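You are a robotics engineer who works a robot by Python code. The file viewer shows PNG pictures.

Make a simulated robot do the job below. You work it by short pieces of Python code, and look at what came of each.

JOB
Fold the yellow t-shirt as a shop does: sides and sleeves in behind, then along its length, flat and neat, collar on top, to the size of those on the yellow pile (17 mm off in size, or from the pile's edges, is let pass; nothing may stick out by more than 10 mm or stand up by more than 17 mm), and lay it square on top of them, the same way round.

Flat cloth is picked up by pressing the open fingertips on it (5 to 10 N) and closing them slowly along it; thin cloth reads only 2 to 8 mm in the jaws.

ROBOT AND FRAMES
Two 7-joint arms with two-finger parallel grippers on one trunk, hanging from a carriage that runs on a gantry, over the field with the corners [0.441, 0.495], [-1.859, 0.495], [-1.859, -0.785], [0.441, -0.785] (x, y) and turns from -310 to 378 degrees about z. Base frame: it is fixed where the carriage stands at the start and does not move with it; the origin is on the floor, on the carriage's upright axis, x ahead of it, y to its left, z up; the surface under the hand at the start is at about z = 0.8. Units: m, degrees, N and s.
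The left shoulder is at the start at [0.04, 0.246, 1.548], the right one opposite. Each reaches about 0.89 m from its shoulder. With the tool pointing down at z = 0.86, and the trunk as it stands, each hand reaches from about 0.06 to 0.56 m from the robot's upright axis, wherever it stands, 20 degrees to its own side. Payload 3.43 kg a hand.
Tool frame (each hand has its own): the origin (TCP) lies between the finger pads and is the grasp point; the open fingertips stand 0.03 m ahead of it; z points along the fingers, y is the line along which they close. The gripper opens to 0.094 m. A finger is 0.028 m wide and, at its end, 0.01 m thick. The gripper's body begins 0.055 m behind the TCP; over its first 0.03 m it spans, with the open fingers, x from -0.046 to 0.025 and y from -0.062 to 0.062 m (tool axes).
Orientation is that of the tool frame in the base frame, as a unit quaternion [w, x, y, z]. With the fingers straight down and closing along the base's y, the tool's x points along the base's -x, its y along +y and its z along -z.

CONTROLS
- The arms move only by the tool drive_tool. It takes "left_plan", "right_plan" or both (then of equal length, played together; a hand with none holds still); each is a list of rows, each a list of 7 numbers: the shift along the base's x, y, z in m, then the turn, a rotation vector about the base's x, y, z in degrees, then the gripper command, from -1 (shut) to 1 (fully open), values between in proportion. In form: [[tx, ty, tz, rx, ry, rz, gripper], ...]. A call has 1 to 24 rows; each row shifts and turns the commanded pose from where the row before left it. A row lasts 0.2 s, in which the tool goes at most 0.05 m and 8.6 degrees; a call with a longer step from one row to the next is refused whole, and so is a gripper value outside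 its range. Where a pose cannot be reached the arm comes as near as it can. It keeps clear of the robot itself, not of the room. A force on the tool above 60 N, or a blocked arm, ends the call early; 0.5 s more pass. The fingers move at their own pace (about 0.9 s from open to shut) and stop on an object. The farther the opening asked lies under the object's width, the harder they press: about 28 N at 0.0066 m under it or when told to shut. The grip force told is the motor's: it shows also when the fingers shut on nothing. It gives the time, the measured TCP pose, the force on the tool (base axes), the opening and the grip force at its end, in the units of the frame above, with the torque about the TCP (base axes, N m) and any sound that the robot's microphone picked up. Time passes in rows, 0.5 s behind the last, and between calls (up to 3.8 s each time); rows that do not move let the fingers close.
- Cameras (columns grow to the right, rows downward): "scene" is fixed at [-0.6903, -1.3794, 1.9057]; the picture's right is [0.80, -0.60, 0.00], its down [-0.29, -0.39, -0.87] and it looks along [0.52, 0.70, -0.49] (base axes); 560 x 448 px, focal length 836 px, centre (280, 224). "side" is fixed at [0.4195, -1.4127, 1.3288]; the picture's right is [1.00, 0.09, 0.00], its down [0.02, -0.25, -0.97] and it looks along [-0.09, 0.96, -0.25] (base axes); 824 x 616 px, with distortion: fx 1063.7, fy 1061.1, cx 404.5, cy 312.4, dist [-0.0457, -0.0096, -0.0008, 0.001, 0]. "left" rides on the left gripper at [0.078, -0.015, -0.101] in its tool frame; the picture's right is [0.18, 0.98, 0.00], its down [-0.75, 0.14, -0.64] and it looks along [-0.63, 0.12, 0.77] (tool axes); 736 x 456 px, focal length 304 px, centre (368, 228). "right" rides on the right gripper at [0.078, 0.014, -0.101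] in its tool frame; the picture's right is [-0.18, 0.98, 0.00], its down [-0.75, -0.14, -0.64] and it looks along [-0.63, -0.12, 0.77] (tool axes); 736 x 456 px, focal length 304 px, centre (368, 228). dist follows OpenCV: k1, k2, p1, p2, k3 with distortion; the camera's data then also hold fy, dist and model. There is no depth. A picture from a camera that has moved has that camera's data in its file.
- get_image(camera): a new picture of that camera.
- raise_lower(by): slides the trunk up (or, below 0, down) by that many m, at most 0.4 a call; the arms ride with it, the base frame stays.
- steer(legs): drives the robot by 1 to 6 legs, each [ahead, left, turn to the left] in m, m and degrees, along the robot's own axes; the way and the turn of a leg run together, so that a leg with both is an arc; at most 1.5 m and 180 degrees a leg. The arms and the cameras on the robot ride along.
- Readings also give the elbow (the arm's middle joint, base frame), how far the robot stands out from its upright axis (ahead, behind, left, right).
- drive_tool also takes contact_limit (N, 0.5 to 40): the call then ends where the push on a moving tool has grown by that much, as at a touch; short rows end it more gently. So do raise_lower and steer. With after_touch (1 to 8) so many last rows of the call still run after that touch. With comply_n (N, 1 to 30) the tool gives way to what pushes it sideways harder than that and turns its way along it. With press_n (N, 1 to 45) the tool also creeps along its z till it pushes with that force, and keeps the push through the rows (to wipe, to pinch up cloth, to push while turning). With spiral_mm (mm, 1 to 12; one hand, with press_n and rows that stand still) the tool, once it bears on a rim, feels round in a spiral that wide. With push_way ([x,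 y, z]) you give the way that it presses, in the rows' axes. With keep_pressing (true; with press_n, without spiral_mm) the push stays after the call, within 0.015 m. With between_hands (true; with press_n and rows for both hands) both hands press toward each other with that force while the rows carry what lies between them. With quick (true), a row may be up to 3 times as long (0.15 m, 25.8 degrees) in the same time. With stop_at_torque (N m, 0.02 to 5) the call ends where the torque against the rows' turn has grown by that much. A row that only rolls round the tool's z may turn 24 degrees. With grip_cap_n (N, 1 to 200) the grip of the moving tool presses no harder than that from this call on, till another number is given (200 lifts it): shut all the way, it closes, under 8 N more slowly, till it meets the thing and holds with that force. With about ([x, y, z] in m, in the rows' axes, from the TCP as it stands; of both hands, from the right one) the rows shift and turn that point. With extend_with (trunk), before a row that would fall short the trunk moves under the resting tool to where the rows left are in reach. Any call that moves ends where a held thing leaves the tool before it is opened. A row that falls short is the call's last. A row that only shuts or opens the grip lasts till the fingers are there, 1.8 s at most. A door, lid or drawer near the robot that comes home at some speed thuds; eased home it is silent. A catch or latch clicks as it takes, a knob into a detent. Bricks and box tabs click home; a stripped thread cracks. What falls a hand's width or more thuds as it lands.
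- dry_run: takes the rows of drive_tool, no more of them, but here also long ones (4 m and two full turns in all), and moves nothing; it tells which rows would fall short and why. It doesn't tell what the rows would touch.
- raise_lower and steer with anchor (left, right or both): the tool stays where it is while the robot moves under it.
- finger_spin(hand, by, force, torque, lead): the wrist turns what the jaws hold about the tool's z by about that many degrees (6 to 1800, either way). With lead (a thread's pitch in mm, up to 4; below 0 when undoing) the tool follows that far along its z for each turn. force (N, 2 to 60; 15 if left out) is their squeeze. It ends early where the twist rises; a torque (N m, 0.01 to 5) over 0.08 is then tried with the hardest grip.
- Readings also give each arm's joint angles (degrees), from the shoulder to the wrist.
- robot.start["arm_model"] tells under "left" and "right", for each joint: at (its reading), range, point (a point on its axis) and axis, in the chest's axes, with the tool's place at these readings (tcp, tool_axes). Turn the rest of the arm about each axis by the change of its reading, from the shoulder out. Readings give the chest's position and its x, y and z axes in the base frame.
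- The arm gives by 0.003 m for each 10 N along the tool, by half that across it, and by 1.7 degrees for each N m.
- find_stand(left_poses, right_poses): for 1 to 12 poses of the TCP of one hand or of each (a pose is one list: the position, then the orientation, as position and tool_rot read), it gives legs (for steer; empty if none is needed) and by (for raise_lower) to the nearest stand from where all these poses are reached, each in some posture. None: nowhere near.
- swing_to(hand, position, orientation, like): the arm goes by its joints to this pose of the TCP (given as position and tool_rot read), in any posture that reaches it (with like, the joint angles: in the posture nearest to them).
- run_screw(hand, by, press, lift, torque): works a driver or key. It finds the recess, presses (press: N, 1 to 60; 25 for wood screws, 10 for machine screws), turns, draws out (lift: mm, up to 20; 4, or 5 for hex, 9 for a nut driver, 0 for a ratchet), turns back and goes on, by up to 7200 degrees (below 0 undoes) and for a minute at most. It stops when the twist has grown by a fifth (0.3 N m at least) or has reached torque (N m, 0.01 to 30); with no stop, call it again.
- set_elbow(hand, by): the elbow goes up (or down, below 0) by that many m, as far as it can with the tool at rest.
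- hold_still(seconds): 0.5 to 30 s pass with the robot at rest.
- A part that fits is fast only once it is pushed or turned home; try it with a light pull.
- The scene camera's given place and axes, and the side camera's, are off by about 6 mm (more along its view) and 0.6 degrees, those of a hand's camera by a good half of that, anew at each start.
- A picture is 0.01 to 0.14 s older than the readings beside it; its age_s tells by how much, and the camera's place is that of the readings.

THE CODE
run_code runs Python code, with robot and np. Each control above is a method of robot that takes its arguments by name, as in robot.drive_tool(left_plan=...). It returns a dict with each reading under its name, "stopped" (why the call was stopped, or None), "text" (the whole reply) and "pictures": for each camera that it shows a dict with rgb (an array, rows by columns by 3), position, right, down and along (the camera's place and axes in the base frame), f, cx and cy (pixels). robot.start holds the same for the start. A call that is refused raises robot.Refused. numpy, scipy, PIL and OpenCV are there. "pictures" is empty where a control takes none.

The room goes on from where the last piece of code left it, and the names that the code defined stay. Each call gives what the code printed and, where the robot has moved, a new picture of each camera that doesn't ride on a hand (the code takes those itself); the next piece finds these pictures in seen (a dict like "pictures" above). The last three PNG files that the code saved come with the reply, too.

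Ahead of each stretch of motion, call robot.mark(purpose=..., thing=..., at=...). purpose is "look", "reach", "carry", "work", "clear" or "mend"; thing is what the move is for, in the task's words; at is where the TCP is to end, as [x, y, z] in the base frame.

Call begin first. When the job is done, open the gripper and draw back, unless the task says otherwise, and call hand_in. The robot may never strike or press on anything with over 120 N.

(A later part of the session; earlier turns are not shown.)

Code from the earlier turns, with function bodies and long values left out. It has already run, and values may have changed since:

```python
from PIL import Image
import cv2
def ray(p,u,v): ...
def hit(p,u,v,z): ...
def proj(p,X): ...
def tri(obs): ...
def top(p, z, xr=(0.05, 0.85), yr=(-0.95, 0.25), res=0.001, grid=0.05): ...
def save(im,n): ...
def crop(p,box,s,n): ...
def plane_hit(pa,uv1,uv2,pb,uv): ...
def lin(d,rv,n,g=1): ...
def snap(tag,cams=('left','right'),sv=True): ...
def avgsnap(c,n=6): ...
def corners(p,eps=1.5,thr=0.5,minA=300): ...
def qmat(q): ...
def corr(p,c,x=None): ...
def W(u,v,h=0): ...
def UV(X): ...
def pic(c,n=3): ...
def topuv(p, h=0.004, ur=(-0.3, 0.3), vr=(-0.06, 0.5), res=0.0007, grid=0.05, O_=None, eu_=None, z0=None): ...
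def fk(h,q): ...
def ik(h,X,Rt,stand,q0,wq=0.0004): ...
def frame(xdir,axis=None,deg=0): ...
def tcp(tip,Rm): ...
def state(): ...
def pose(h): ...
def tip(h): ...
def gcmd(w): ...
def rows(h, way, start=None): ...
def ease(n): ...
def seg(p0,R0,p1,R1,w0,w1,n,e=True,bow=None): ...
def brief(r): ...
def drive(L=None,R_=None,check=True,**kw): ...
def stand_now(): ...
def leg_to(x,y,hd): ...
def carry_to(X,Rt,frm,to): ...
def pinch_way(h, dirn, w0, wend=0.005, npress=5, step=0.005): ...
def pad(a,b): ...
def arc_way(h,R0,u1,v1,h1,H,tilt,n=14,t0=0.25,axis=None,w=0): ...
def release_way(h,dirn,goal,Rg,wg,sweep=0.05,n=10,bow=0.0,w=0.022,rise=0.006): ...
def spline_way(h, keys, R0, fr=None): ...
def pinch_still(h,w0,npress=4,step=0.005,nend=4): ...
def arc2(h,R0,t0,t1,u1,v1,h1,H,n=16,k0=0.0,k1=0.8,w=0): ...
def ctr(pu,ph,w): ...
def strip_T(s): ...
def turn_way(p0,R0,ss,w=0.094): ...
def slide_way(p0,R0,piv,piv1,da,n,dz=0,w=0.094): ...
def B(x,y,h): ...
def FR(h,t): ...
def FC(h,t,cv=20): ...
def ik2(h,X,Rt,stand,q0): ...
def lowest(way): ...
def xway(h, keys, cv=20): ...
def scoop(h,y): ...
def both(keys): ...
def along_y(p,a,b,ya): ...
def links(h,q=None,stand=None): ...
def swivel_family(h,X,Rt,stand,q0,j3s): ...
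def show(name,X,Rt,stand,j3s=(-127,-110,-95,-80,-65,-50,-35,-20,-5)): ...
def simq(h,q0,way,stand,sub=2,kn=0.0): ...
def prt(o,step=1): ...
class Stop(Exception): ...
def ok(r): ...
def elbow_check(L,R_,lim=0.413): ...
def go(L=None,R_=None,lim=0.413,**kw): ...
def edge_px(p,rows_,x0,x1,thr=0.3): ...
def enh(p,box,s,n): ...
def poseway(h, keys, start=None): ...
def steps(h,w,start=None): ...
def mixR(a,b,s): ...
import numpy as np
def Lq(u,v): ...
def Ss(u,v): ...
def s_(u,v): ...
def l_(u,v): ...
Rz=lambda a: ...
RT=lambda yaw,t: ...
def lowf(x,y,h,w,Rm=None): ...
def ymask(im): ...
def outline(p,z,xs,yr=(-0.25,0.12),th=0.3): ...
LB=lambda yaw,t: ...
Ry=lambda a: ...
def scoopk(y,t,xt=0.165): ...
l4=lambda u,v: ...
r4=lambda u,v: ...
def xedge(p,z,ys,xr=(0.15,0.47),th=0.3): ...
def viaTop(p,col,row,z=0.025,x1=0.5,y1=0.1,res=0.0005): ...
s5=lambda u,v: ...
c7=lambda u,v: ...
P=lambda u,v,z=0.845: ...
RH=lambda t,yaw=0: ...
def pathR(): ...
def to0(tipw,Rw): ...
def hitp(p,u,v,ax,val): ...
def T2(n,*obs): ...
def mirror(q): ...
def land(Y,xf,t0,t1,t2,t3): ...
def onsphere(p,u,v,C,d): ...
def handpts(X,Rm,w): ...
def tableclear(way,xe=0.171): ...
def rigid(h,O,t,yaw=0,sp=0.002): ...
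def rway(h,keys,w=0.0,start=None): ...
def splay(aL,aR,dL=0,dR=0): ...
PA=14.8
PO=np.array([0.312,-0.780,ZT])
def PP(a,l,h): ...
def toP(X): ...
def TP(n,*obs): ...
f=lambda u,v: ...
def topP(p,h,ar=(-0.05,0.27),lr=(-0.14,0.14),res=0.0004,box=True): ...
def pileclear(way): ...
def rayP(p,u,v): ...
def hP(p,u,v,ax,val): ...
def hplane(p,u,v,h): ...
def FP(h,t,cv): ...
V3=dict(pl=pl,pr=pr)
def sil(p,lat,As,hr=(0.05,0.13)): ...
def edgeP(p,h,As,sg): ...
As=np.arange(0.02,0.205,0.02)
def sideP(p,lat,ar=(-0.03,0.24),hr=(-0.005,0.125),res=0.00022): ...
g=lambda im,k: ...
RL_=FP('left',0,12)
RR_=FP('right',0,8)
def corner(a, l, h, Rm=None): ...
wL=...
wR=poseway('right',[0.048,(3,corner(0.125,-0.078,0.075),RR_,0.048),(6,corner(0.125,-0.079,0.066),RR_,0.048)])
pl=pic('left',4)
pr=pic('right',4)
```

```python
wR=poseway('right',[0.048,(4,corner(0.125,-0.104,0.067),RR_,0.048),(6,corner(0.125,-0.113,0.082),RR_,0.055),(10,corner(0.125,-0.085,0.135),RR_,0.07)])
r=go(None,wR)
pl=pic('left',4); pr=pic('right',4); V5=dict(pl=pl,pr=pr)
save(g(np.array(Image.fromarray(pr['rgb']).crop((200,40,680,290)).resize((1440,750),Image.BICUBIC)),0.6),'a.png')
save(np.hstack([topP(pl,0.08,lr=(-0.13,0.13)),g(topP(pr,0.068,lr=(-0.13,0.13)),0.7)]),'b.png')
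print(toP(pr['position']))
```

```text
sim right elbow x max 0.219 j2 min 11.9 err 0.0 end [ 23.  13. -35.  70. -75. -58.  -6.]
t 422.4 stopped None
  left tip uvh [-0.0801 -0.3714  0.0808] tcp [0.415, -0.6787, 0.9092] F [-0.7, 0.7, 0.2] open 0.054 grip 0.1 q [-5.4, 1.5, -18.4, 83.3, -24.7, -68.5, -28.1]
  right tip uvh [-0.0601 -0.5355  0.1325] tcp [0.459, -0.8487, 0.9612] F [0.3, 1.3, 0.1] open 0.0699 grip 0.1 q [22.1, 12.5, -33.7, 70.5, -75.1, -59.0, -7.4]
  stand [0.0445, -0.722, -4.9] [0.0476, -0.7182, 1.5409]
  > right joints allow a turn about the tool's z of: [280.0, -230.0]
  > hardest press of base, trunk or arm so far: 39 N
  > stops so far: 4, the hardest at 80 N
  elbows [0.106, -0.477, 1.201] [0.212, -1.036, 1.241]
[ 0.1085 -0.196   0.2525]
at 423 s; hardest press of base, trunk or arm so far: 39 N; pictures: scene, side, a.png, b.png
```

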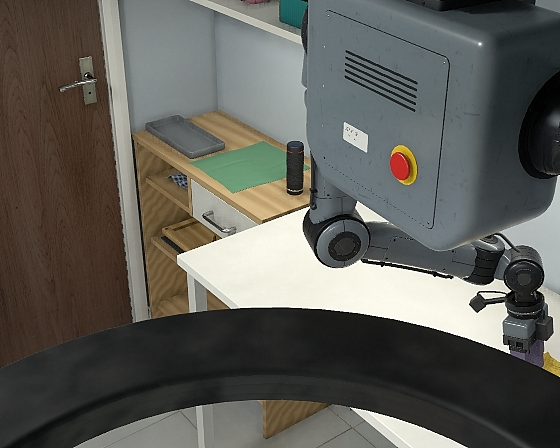

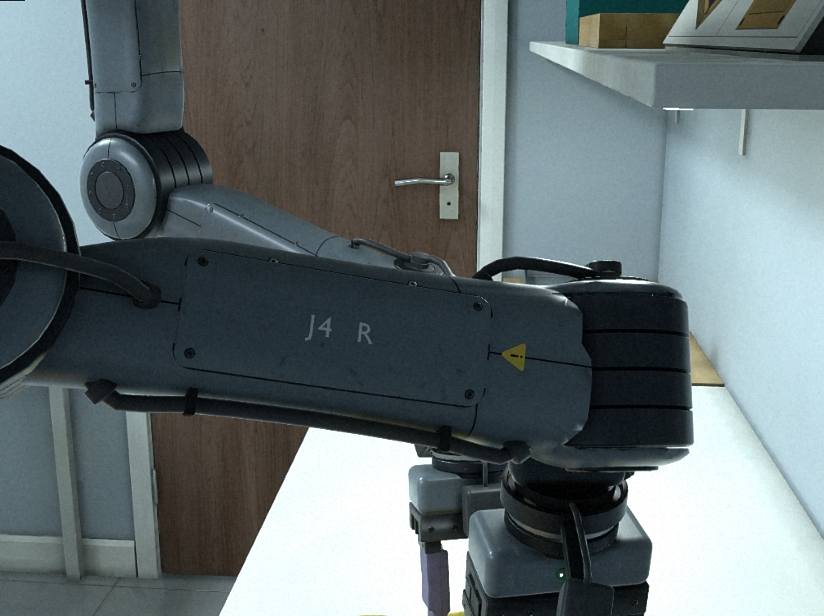

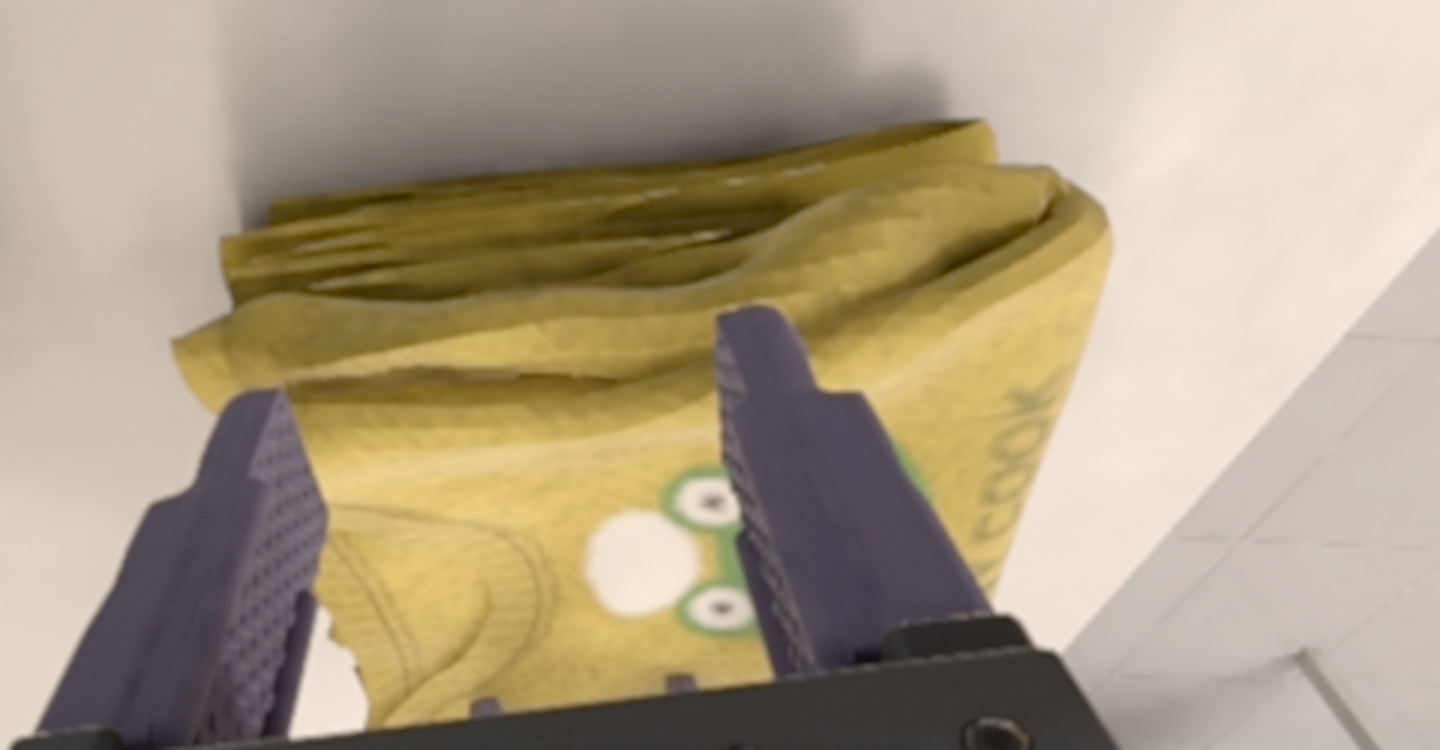

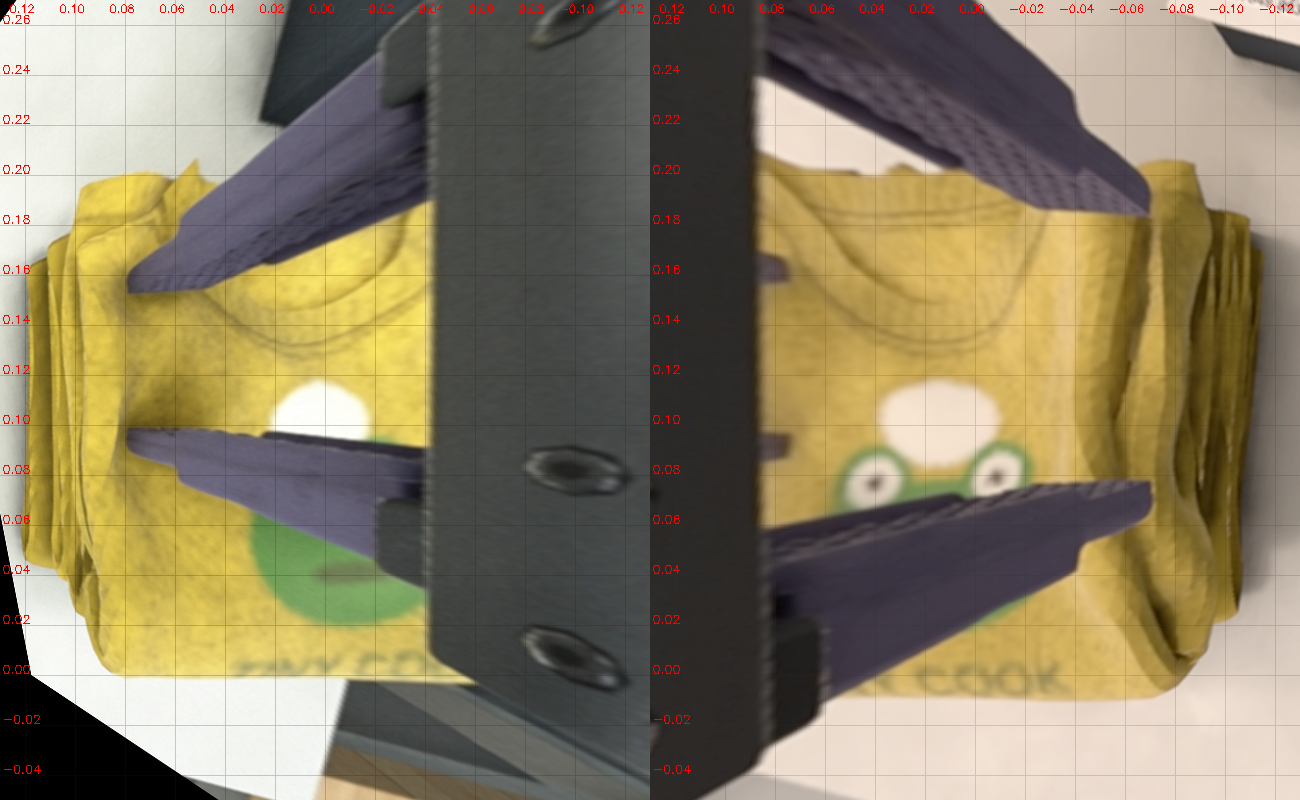

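```python
RR2=FP('right',0,26)
wR=poseway('right',[0.07,(6,corner(0.118,-0.106,0.098,RR2),RR2,0.05)])
print(pileclear(wR))
r=go(None,wR)
pr=pic('right',5); V6=dict(pr=pr); print(toP(pr['position']))
save(g(np.array(Image.fromarray(pr['rgb']).crop((200,40,680,290)).resize((1440,750),Image.BICUBIC)),0.6),'a.png')
save(np.vstack([g(sideP(V5['pr'],-0.09,hr=(0.0,0.13)),0.6),g(sideP(pr,-0.09,hr=(0.0,0.13)),0.6)]),'b.png')
```

```text
[0.065 0.057 0.05  0.043 0.035 0.036]
  sim right elbow x max 0.221 j2 min 13.3 err 0.0 end [ 24.  14. -28.  52. -71. -37. -27.]
t 429.1 stopped None
  left tip uvh [-0.08   -0.3712  0.0808] tcp [0.4151, -0.6785, 0.9092] F [-1.1, 1.2, 0.1] open 0.054 grip 0.3 q [-5.4, 1.5, -18.4, 83.3, -24.7, -68.4, -28.1]
  right tip uvh [-0.0639 -0.5543  0.0923] tcp [0.4602, -0.8766, 0.9182] F [-0.2, 1.1, -0.2] open 0.0504 grip 0.0 q [24.5, 14.1, -28.0, 51.6, -71.4, -36.9, -26.5]
  stand [0.0445, -0.722, -4.9] [0.0476, -0.7182, 1.5409]
  > right joints allow a turn about the tool's z of: [200.0, -220.0]
  > hardest press of base, trunk or arm so far: 39 N
  > stops so far: 4, the hardest at 80 N
  elbows [0.106, -0.477, 1.201] [0.223, -1.049, 1.25]
[ 0.1024 -0.247   0.1766]
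at 430 s; hardest press of base, trunk or arm so far: 39 N; pictures: scene, side, a.png, b.png
```

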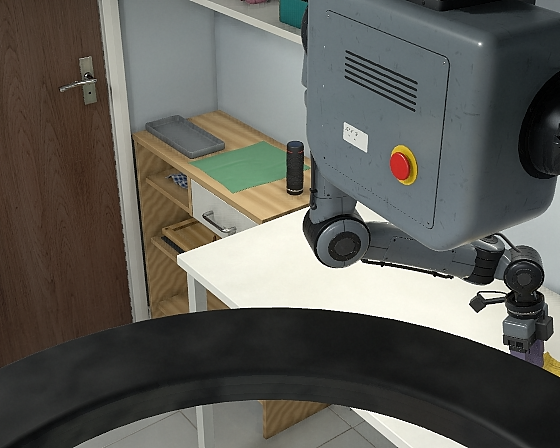

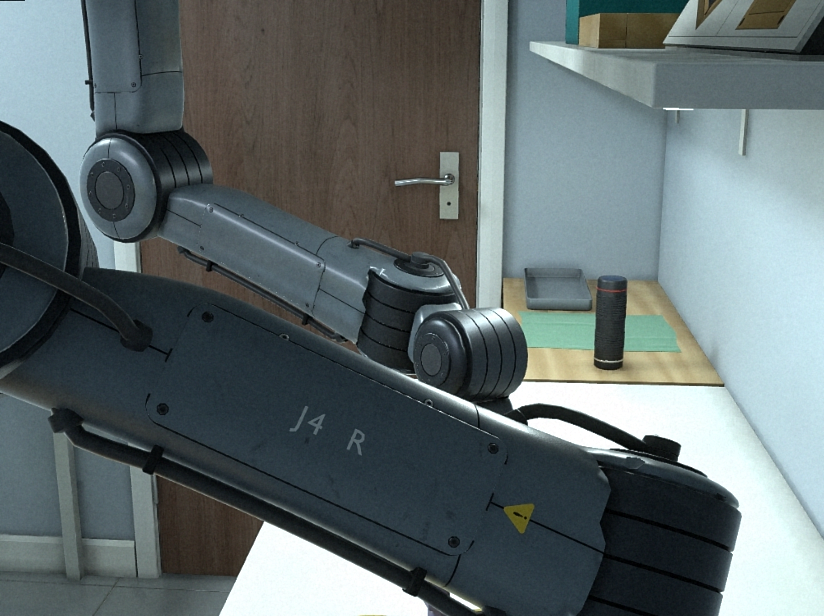

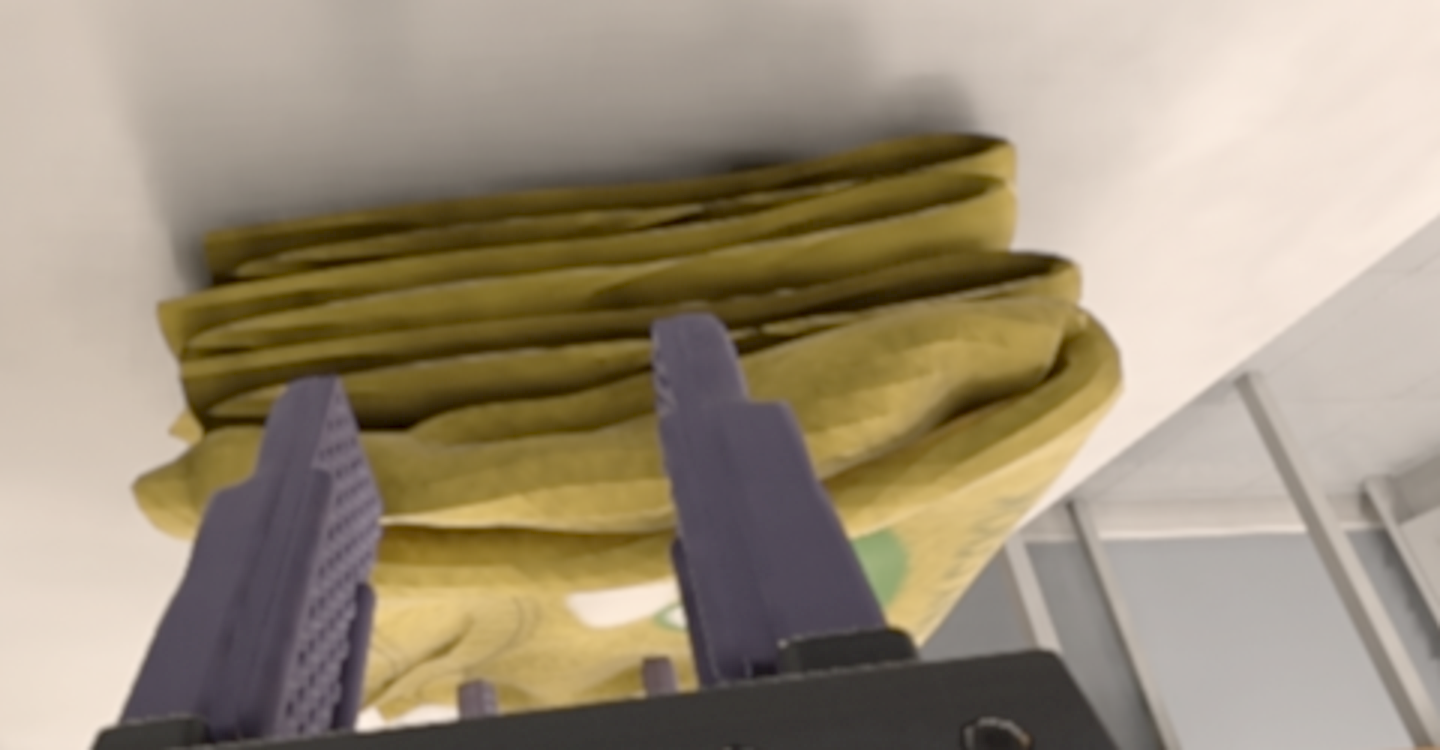

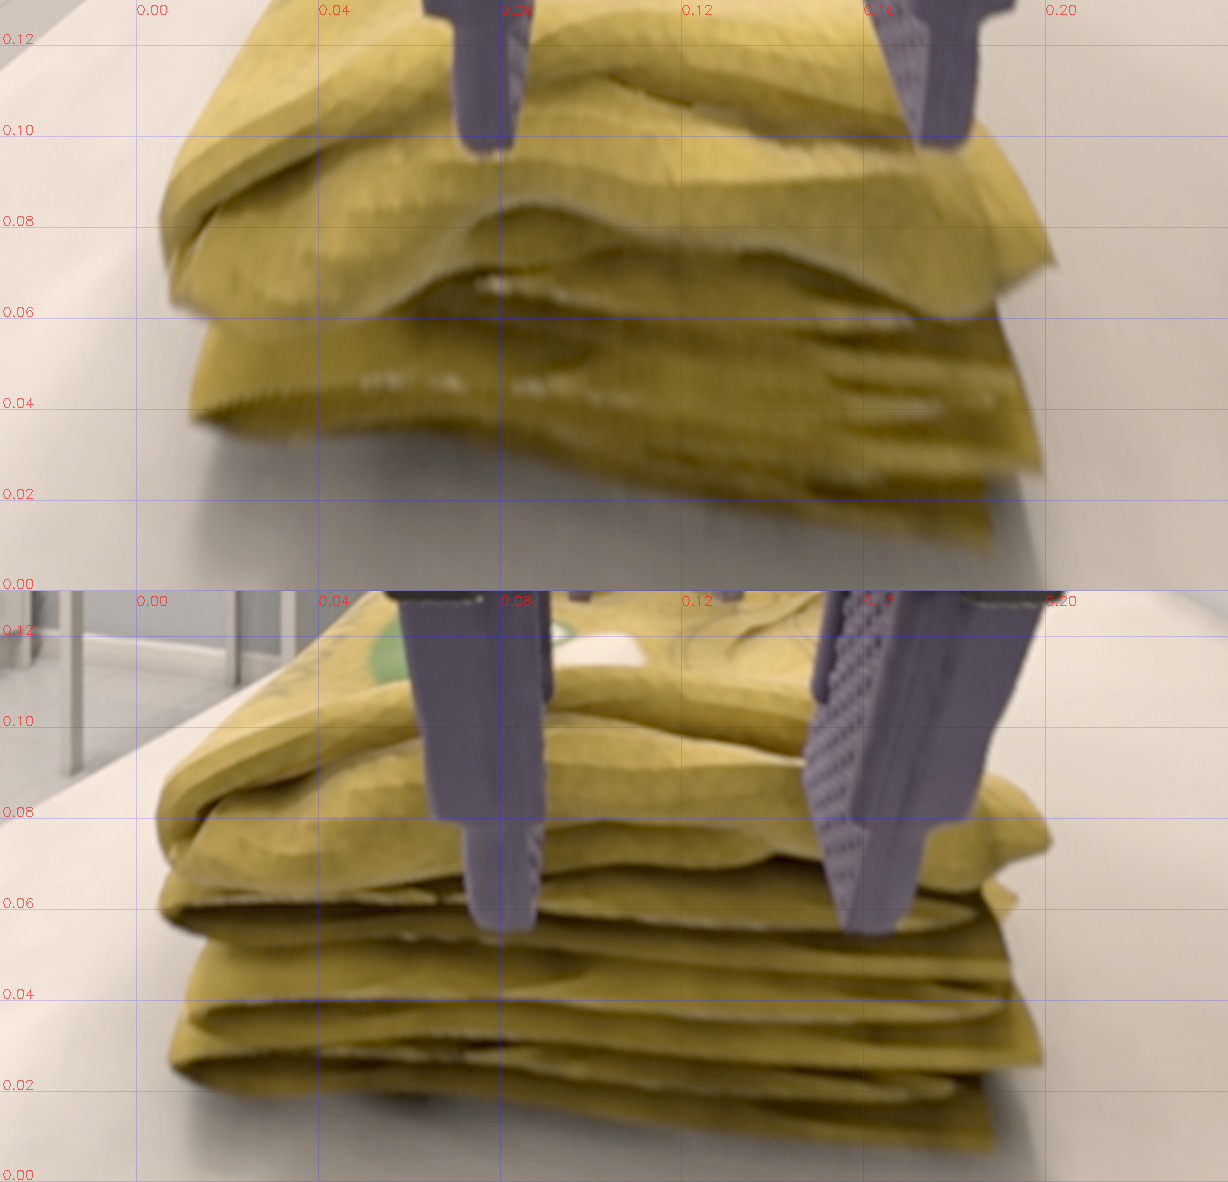

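```python
RR3=FP('right',0,10)
wR=poseway('right',[0.05,(2,corner(0.117,-0.096,0.112,RR2),RR2,0.05),(6,PP(0.113,-0.081,0.113),RR3,0.042),(9,PP(0.112,-0.079,0.092),RR3,0.042)])
print(pileclear(wR))
robot.mark(purpose="work",thing="right side of the folded yellow t-shirt, to press it flat",at=[float(v) for v in tcp(PP(0.112,-0.075,0.074),RR3).round(3)])
r=go(None,wR)
wR=poseway('right',[0.042,(6,PP(0.112,-0.075,0.071),RR3,0.042)])
try: r=go(None,wR,contact_limit=9)
except Stop as e: print('stop',e)
print(toP(tip('right')))
pr=pic('right',4)
save(g(np.array(Image.fromarray(pr['rgb']).crop((180,40,680,290)).resize((1500,750),Image.BICUBIC)),0.6),'a.png')
```

```text
[0.036 0.042 0.045 0.049 0.051 0.053 0.05  0.042 0.032]
  sim right elbow x max 0.219 j2 min 12.3 err 0.0 end [ 20.  12. -38.  66. -64. -55. -15.]
t 432.3 stopped None
  left tip uvh [-0.0799 -0.3712  0.0808] tcp [0.4152, -0.6785, 0.9092] F [-1.0, 0.9, 0.5] open 0.054 grip 0.1 q [-5.4, 1.5, -18.4, 83.3, -24.7, -68.4, -28.1]
  right tip uvh [-0.0759 -0.5166  0.092 ] tcp [0.4414, -0.833, 0.9205] F [0.3, 1.0, 0.9] open 0.0426 grip 0.1 q [20.4, 12.4, -38.0, 66.2, -64.5, -54.5, -14.6]
  stand [0.0445, -0.722, -4.9] [0.0477, -0.7182, 1.5409]
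  > right joints allow a turn about the tool's z of: [200.0, -230.0]
  > hardest press of base, trunk or arm so far: 39 N
  > stops so far: 4, the hardest at 80 N
  elbows [0.106, -0.477, 1.201] [0.202, -1.032, 1.235]
  sim right elbow x max 0.204 j2 min 11.8 err 0.0 end [ 21.  12. -41.  62. -59. -52. -19.]
t 434.1 stopped None
  left tip uvh [-0.0797 -0.3717  0.0809] tcp [0.4154, -0.6789, 0.9093] F [-1.1, 0.9, 0.5] open 0.054 grip 0.1 q [-5.4, 1.5, -18.4, 83.3, -24.7, -68.4, -28.1]
  right tip uvh [-0.0752 -0.5126  0.0735] tcp [0.4415, -0.8287, 0.9021] F [0.5, 0.9, 7.1] open 0.0423 grip 0.1 q [21.0, 11.7, -40.8, 62.5, -59.2, -52.7, -18.7]
  stand [0.0445, -0.722, -4.9] [0.0478, -0.7184, 1.5411]
  > right joints allow a turn about the tool's z of: [180.0, -220.0]
  > hardest press of base, trunk or arm so far: 39 N
  > stops so far: 4, the hardest at 80 N
  elbows [0.106, -0.477, 1.201] [0.205, -1.027, 1.236]
[ 0.1127 -0.0752  0.0735]
at 435 s; hardest press of base, trunk or arm so far: 39 N; pictures: scene, side, a.png
```

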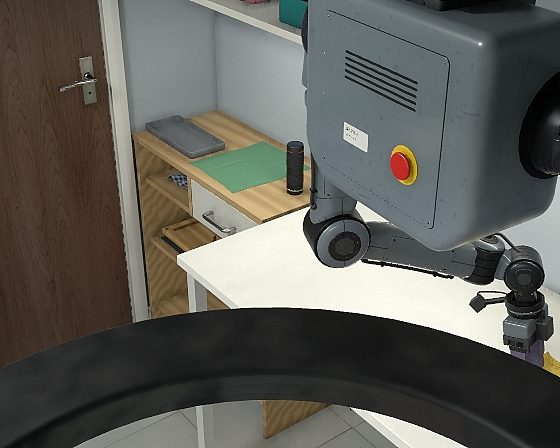

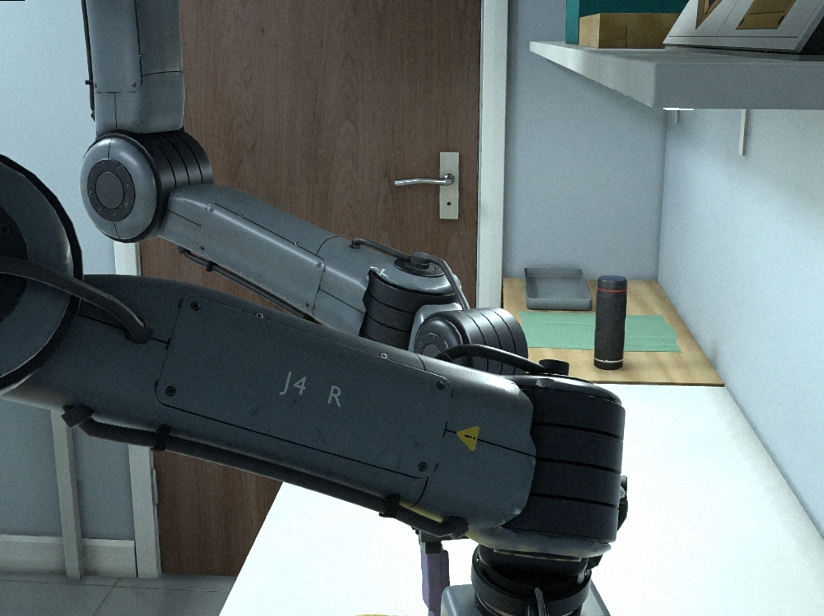

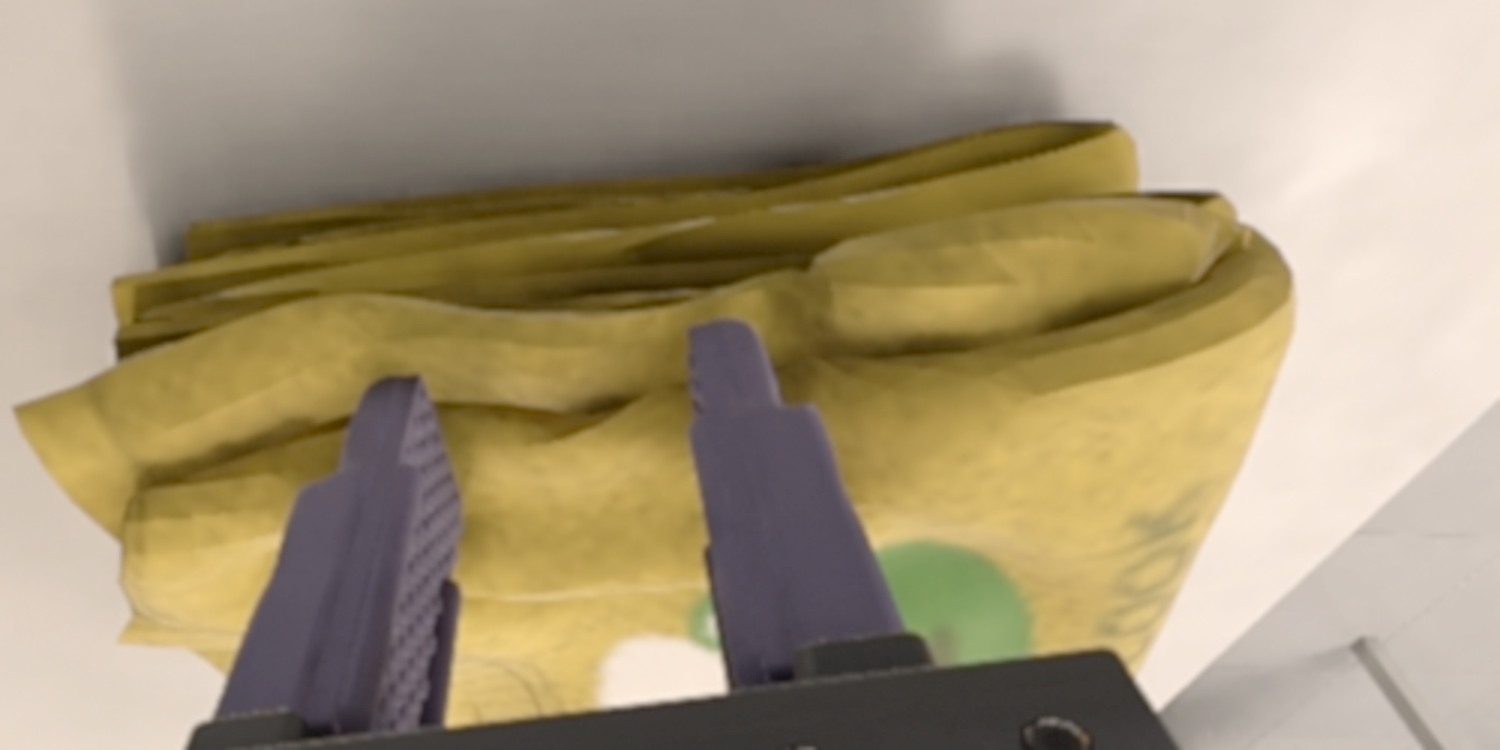

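```python
wL=poseway('left',[0.054,(3,PP(0.125,0.066,0.072),RL_,0.054)])
try: r=go(wL,None,contact_limit=9)
except Stop as e: print('stop',e)
print(toP(tip('left')))
RvL=FP('left',-8,14); RvR=FP('right',-8,8)
wL=poseway('left',[0.054,(2,PP(0.125,0.066,0.09),RL_,0.054),(4,PP(0.122,0.066,0.12),RL_,0.06),(8,PP(0.11,0.066,0.17),RvL,0.094)])
wR=poseway('right',[0.042,(2,PP(0.112,-0.075,0.09),RR3,0.042),(4,PP(0.112,-0.075,0.12),RR3,0.055),(8,PP(0.11,-0.072,0.17),RvR,0.094)])
robot.mark(purpose="clear",thing="folded yellow t-shirt",at=[float(v) for v in wR[-1][0].round(3)])
r=go(wL,wR)
pl=pic('left',5); pr=pic('right',5); V7=dict(pl=pl,pr=pr)
Image.fromarray(pl['rgb']).crop((100,0,600,280)).resize((1500,840),Image.BICUBIC).save('a.png'); save(g(np.array(Image.fromarray(pr['rgb']).crop((160,0,660,280)).resize((1500,840),Image.BICUBIC)),0.7),'b.png')
save(np.hstack([topP(pl,0.08,lr=(-0.13,0.13)),g(topP(pr,0.08,lr=(-0.13,0.13)),0.7)]),'c.png')
print(toP(pl['position']),toP(pr['position']))
```

```text
sim left elbow x max 0.108 j2 min 1.6 err 0.0 end [ -5.   2. -19.  81. -24. -67. -28.]
t 439.8 stopped None
  left tip uvh [-0.0797 -0.3714  0.0745] tcp [0.4155, -0.6784, 0.9028] F [-1.5, 1.7, 7.1] open 0.054 grip 0.1 q [-5.1, 1.4, -18.0, 81.8, -25.0, -67.2, -28.4]
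  right tip uvh [-0.075  -0.5123  0.0736] tcp [0.4417, -0.8284, 0.9022] F [0.2, 0.6, 6.5] open 0.0423 grip 0.1 q [21.0, 11.7, -40.8, 62.5, -59.2, -52.7, -18.6]
  stand [0.0445, -0.722, -4.9] [0.0479, -0.7182, 1.541]
  > left joints allow a turn about the tool's z of: [260.0, -60.0]
  > hardest press of base, trunk or arm so far: 39 N
  > stops so far: 4, the hardest at 80 N
  elbows [0.108, -0.478, 1.201] [0.205, -1.027, 1.236]
[0.126  0.0655 0.0745]
  sim left elbow x max 0.105 j2 min -0.8 err 0.0 end [-13.   7. -24. 106. -22. -75. -24.]
  sim right elbow x max 0.204 j2 min 11.9 err 0.0 end [ 15.  16. -34.  89. -75. -62.  -1.]
t 441.9 stopped None
  left tip uvh [-0.0968 -0.3719  0.1683] tcp [0.3944, -0.6815, 0.9961] F [-1.4, 0.2, -1.1] open 0.0939 grip 0.1 q [-12.3, 8.2, -25.0, 105.6, -21.9, -74.3, -22.7]
  right tip uvh [-0.0799 -0.51    0.168 ] tcp [0.4319, -0.8273, 0.9964] F [1.4, -0.9, 1.4] open 0.0936 grip 0.1 q [13.8, 16.1, -33.5, 89.4, -73.2, -61.7, -3.1]
  stand [0.0445, -0.722, -4.9] [0.0477, -0.7182, 1.5406]
  > left joints allow a turn about the tool's z of: [270.0, -110.0]
  > right joints allow a turn about the tool's z of: [270.0, -230.0]
  > hardest press of base, trunk or arm so far: 39 N
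  > stops so far: 4, the hardest at 80 N
  elbows [0.067, -0.437, 1.205] [0.164, -1.053, 1.226]
[0.0794 0.1744 0.2728] [ 0.0737 -0.1687  0.2841]
at 442 s; hardest press of base, trunk or arm so far: 39 N; pictures: scene, side, a.png, b.png, c.png
```

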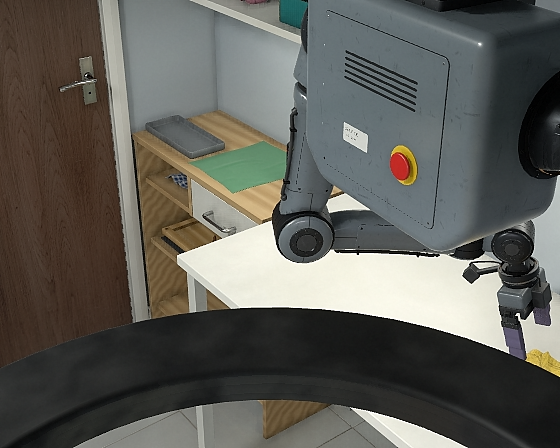

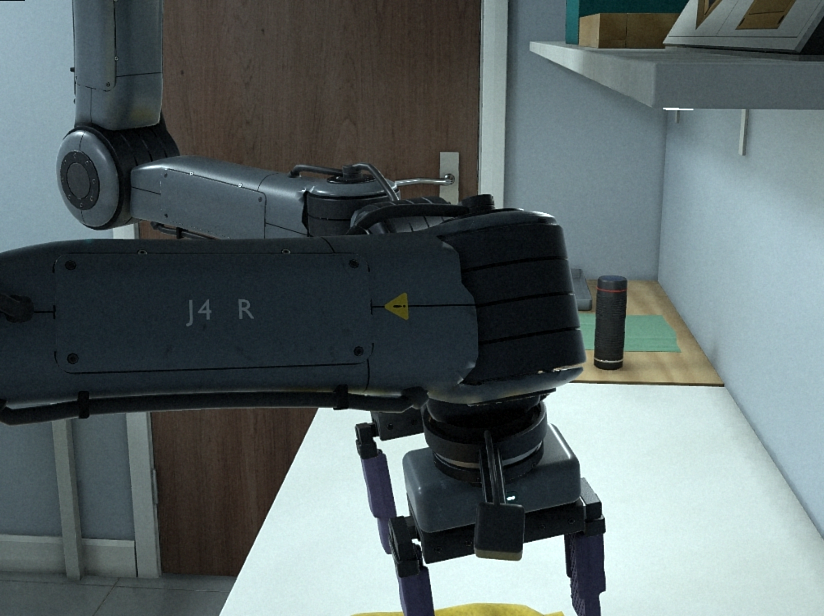

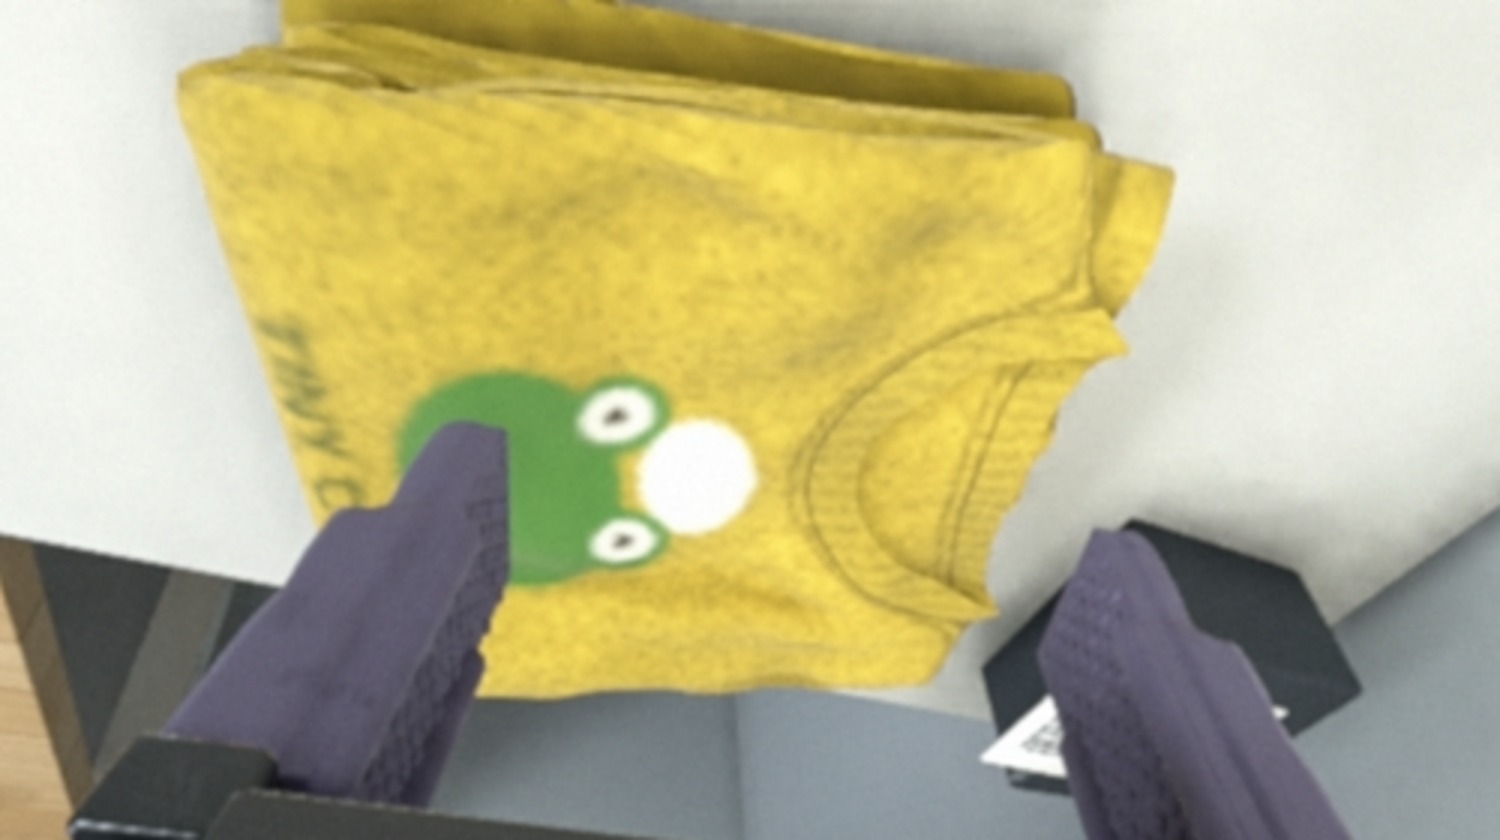

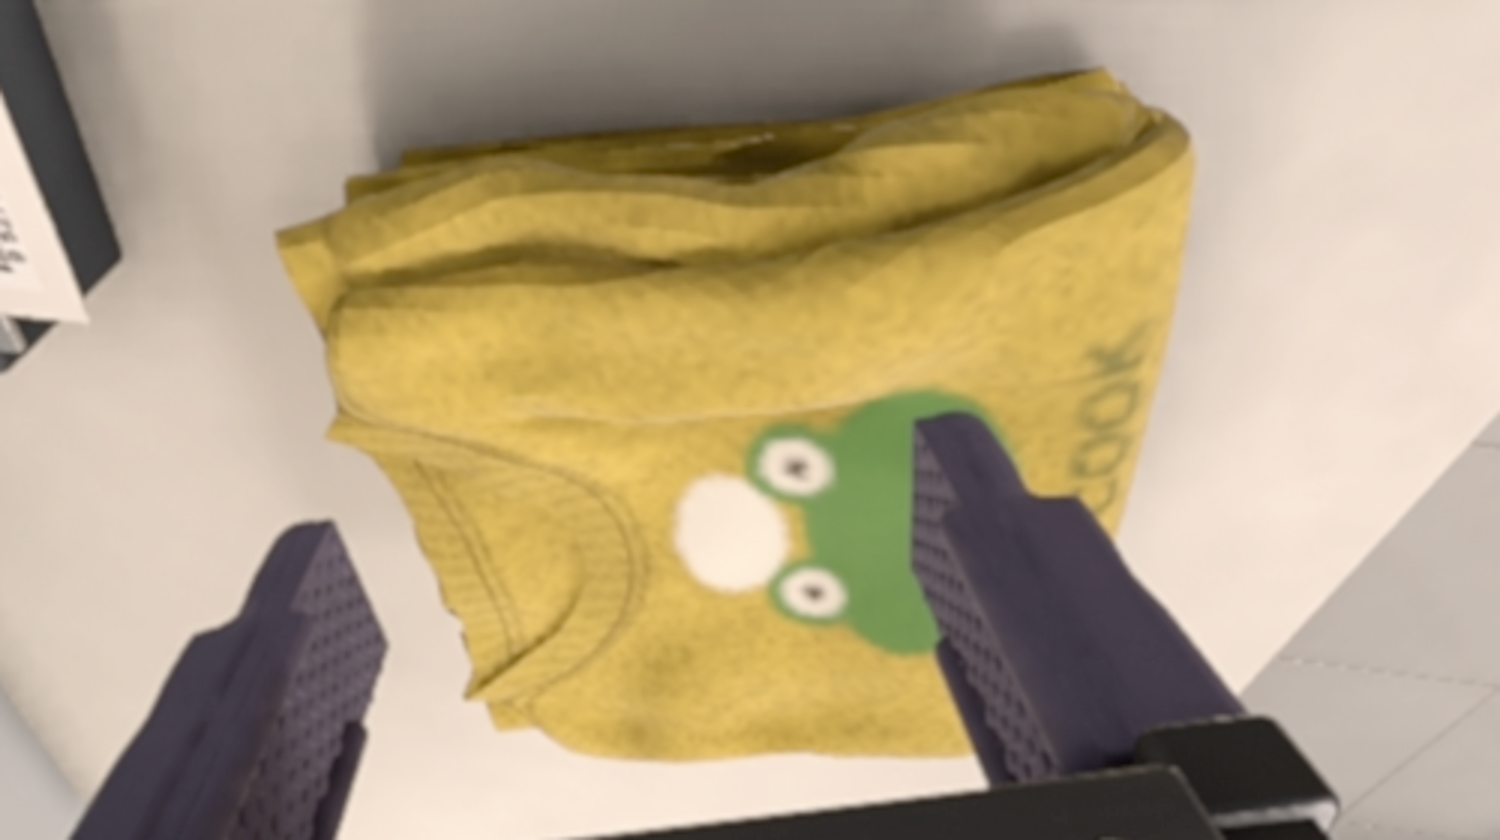

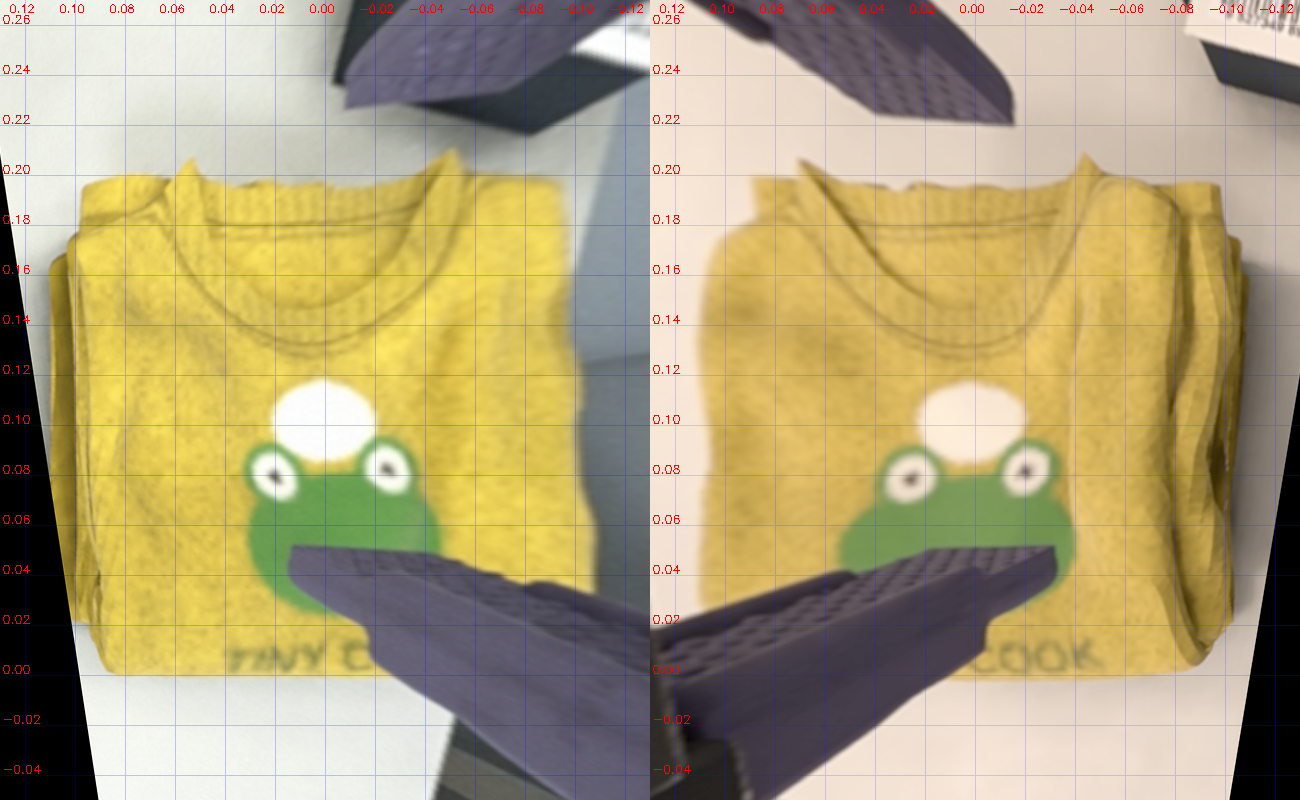

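```python
from scipy import ndimage as ndi
def rawtop(p,h,ar,lr,res):
    As=np.arange(ar[1],ar[0],-res); Ls=np.arange(lr[1],lr[0],-res); L_,A_=np.meshgrid(Ls,As)
    W=PO+np.stack([A_,L_,np.full_like(A_,h)],-1)@Rz(PA).T; uv=proj(p,W).astype(np.float32)
    gi=np.log(p['rgb'].astype(np.float32)[...,:2].mean(2)+5)
    return cv2.remap(gi,uv[...,0],uv[...,1],cv2.INTER_CUBIC),cv2.remap(ymask(p['rgb']).astype(np.float32),uv[...,0],uv[...,1],cv2.INTER_LINEAR)
def sweep(pa,pb,ar=(-0.01,0.215),lr=(-0.105,0.105),res=0.0006,hs=np.arange(0.062,0.112,0.0005),win=11):
    sc=[]; ms=[]
    for h in hs:
        a,ma=rawtop(pa,h,ar,lr,res); b,mb=rawtop(pb,h,ar,lr,res)
        bp=lambda x: ndi.gaussian_filter(x,1.3)-ndi.gaussian_filter(x,4)
        a,b=bp(a),bp(b); G=lambda x: ndi.gaussian_filter(x,win)
        a=a/np.sqrt(ndi.gaussian_filter(a*a,5)+1e-6); b=b/np.sqrt(ndi.gaussian_filter(b*b,5)+1e-6)
        sc.append(G(a*b)/np.sqrt(G(a*a)*G(b*b)+1e-9))
    sc=np.array(sc); i=sc.argmax(0); return hs[i],sc.max(0)
def showH(Hm,C,name,ar=(-0.01,0.215),lr=(-0.105,0.105),res=0.0006,th=0.3):
    im=cv2.applyColorMap(np.clip((Hm-0.07)/0.035*255,0,255).astype(np.uint8),cv2.COLORMAP_JET)[...,::-1].copy(); im[C<th]=(60,60,60)
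    im=cv2.resize(im,None,fx=2.5,fy=2.5,interpolation=cv2.INTER_NEAREST)
    for a in np.arange(0.01,0.2,0.02):
        for l in np.arange(-0.08,0.081,0.02):
            r_=int((ar[1]-a)/res); c_=int((lr[1]-l)/res)
            if C[r_,c_]>=th: cv2.putText(im,f'{Hm[r_,c_]*1000:.0f}',(int(c_*2.5)-10,int(r_*2.5)+5),0,0.5,(0,0,0),1)
    save(im,name)
pl=pic('left',10); pr=pic('right',10); V7=dict(pl=pl,pr=pr)
Hm,C=sweep(pl,pr); showH(Hm,C,'a.png'); print(np.median(C))
Hm3,C3=sweep(V3['pl'],V3['pr']); showH(Hm3,C3,'b.png')
```

```text
0.38335657
at 442 s; hardest press of base, trunk or arm so far: 39 N; pictures: a.png, b.png
```

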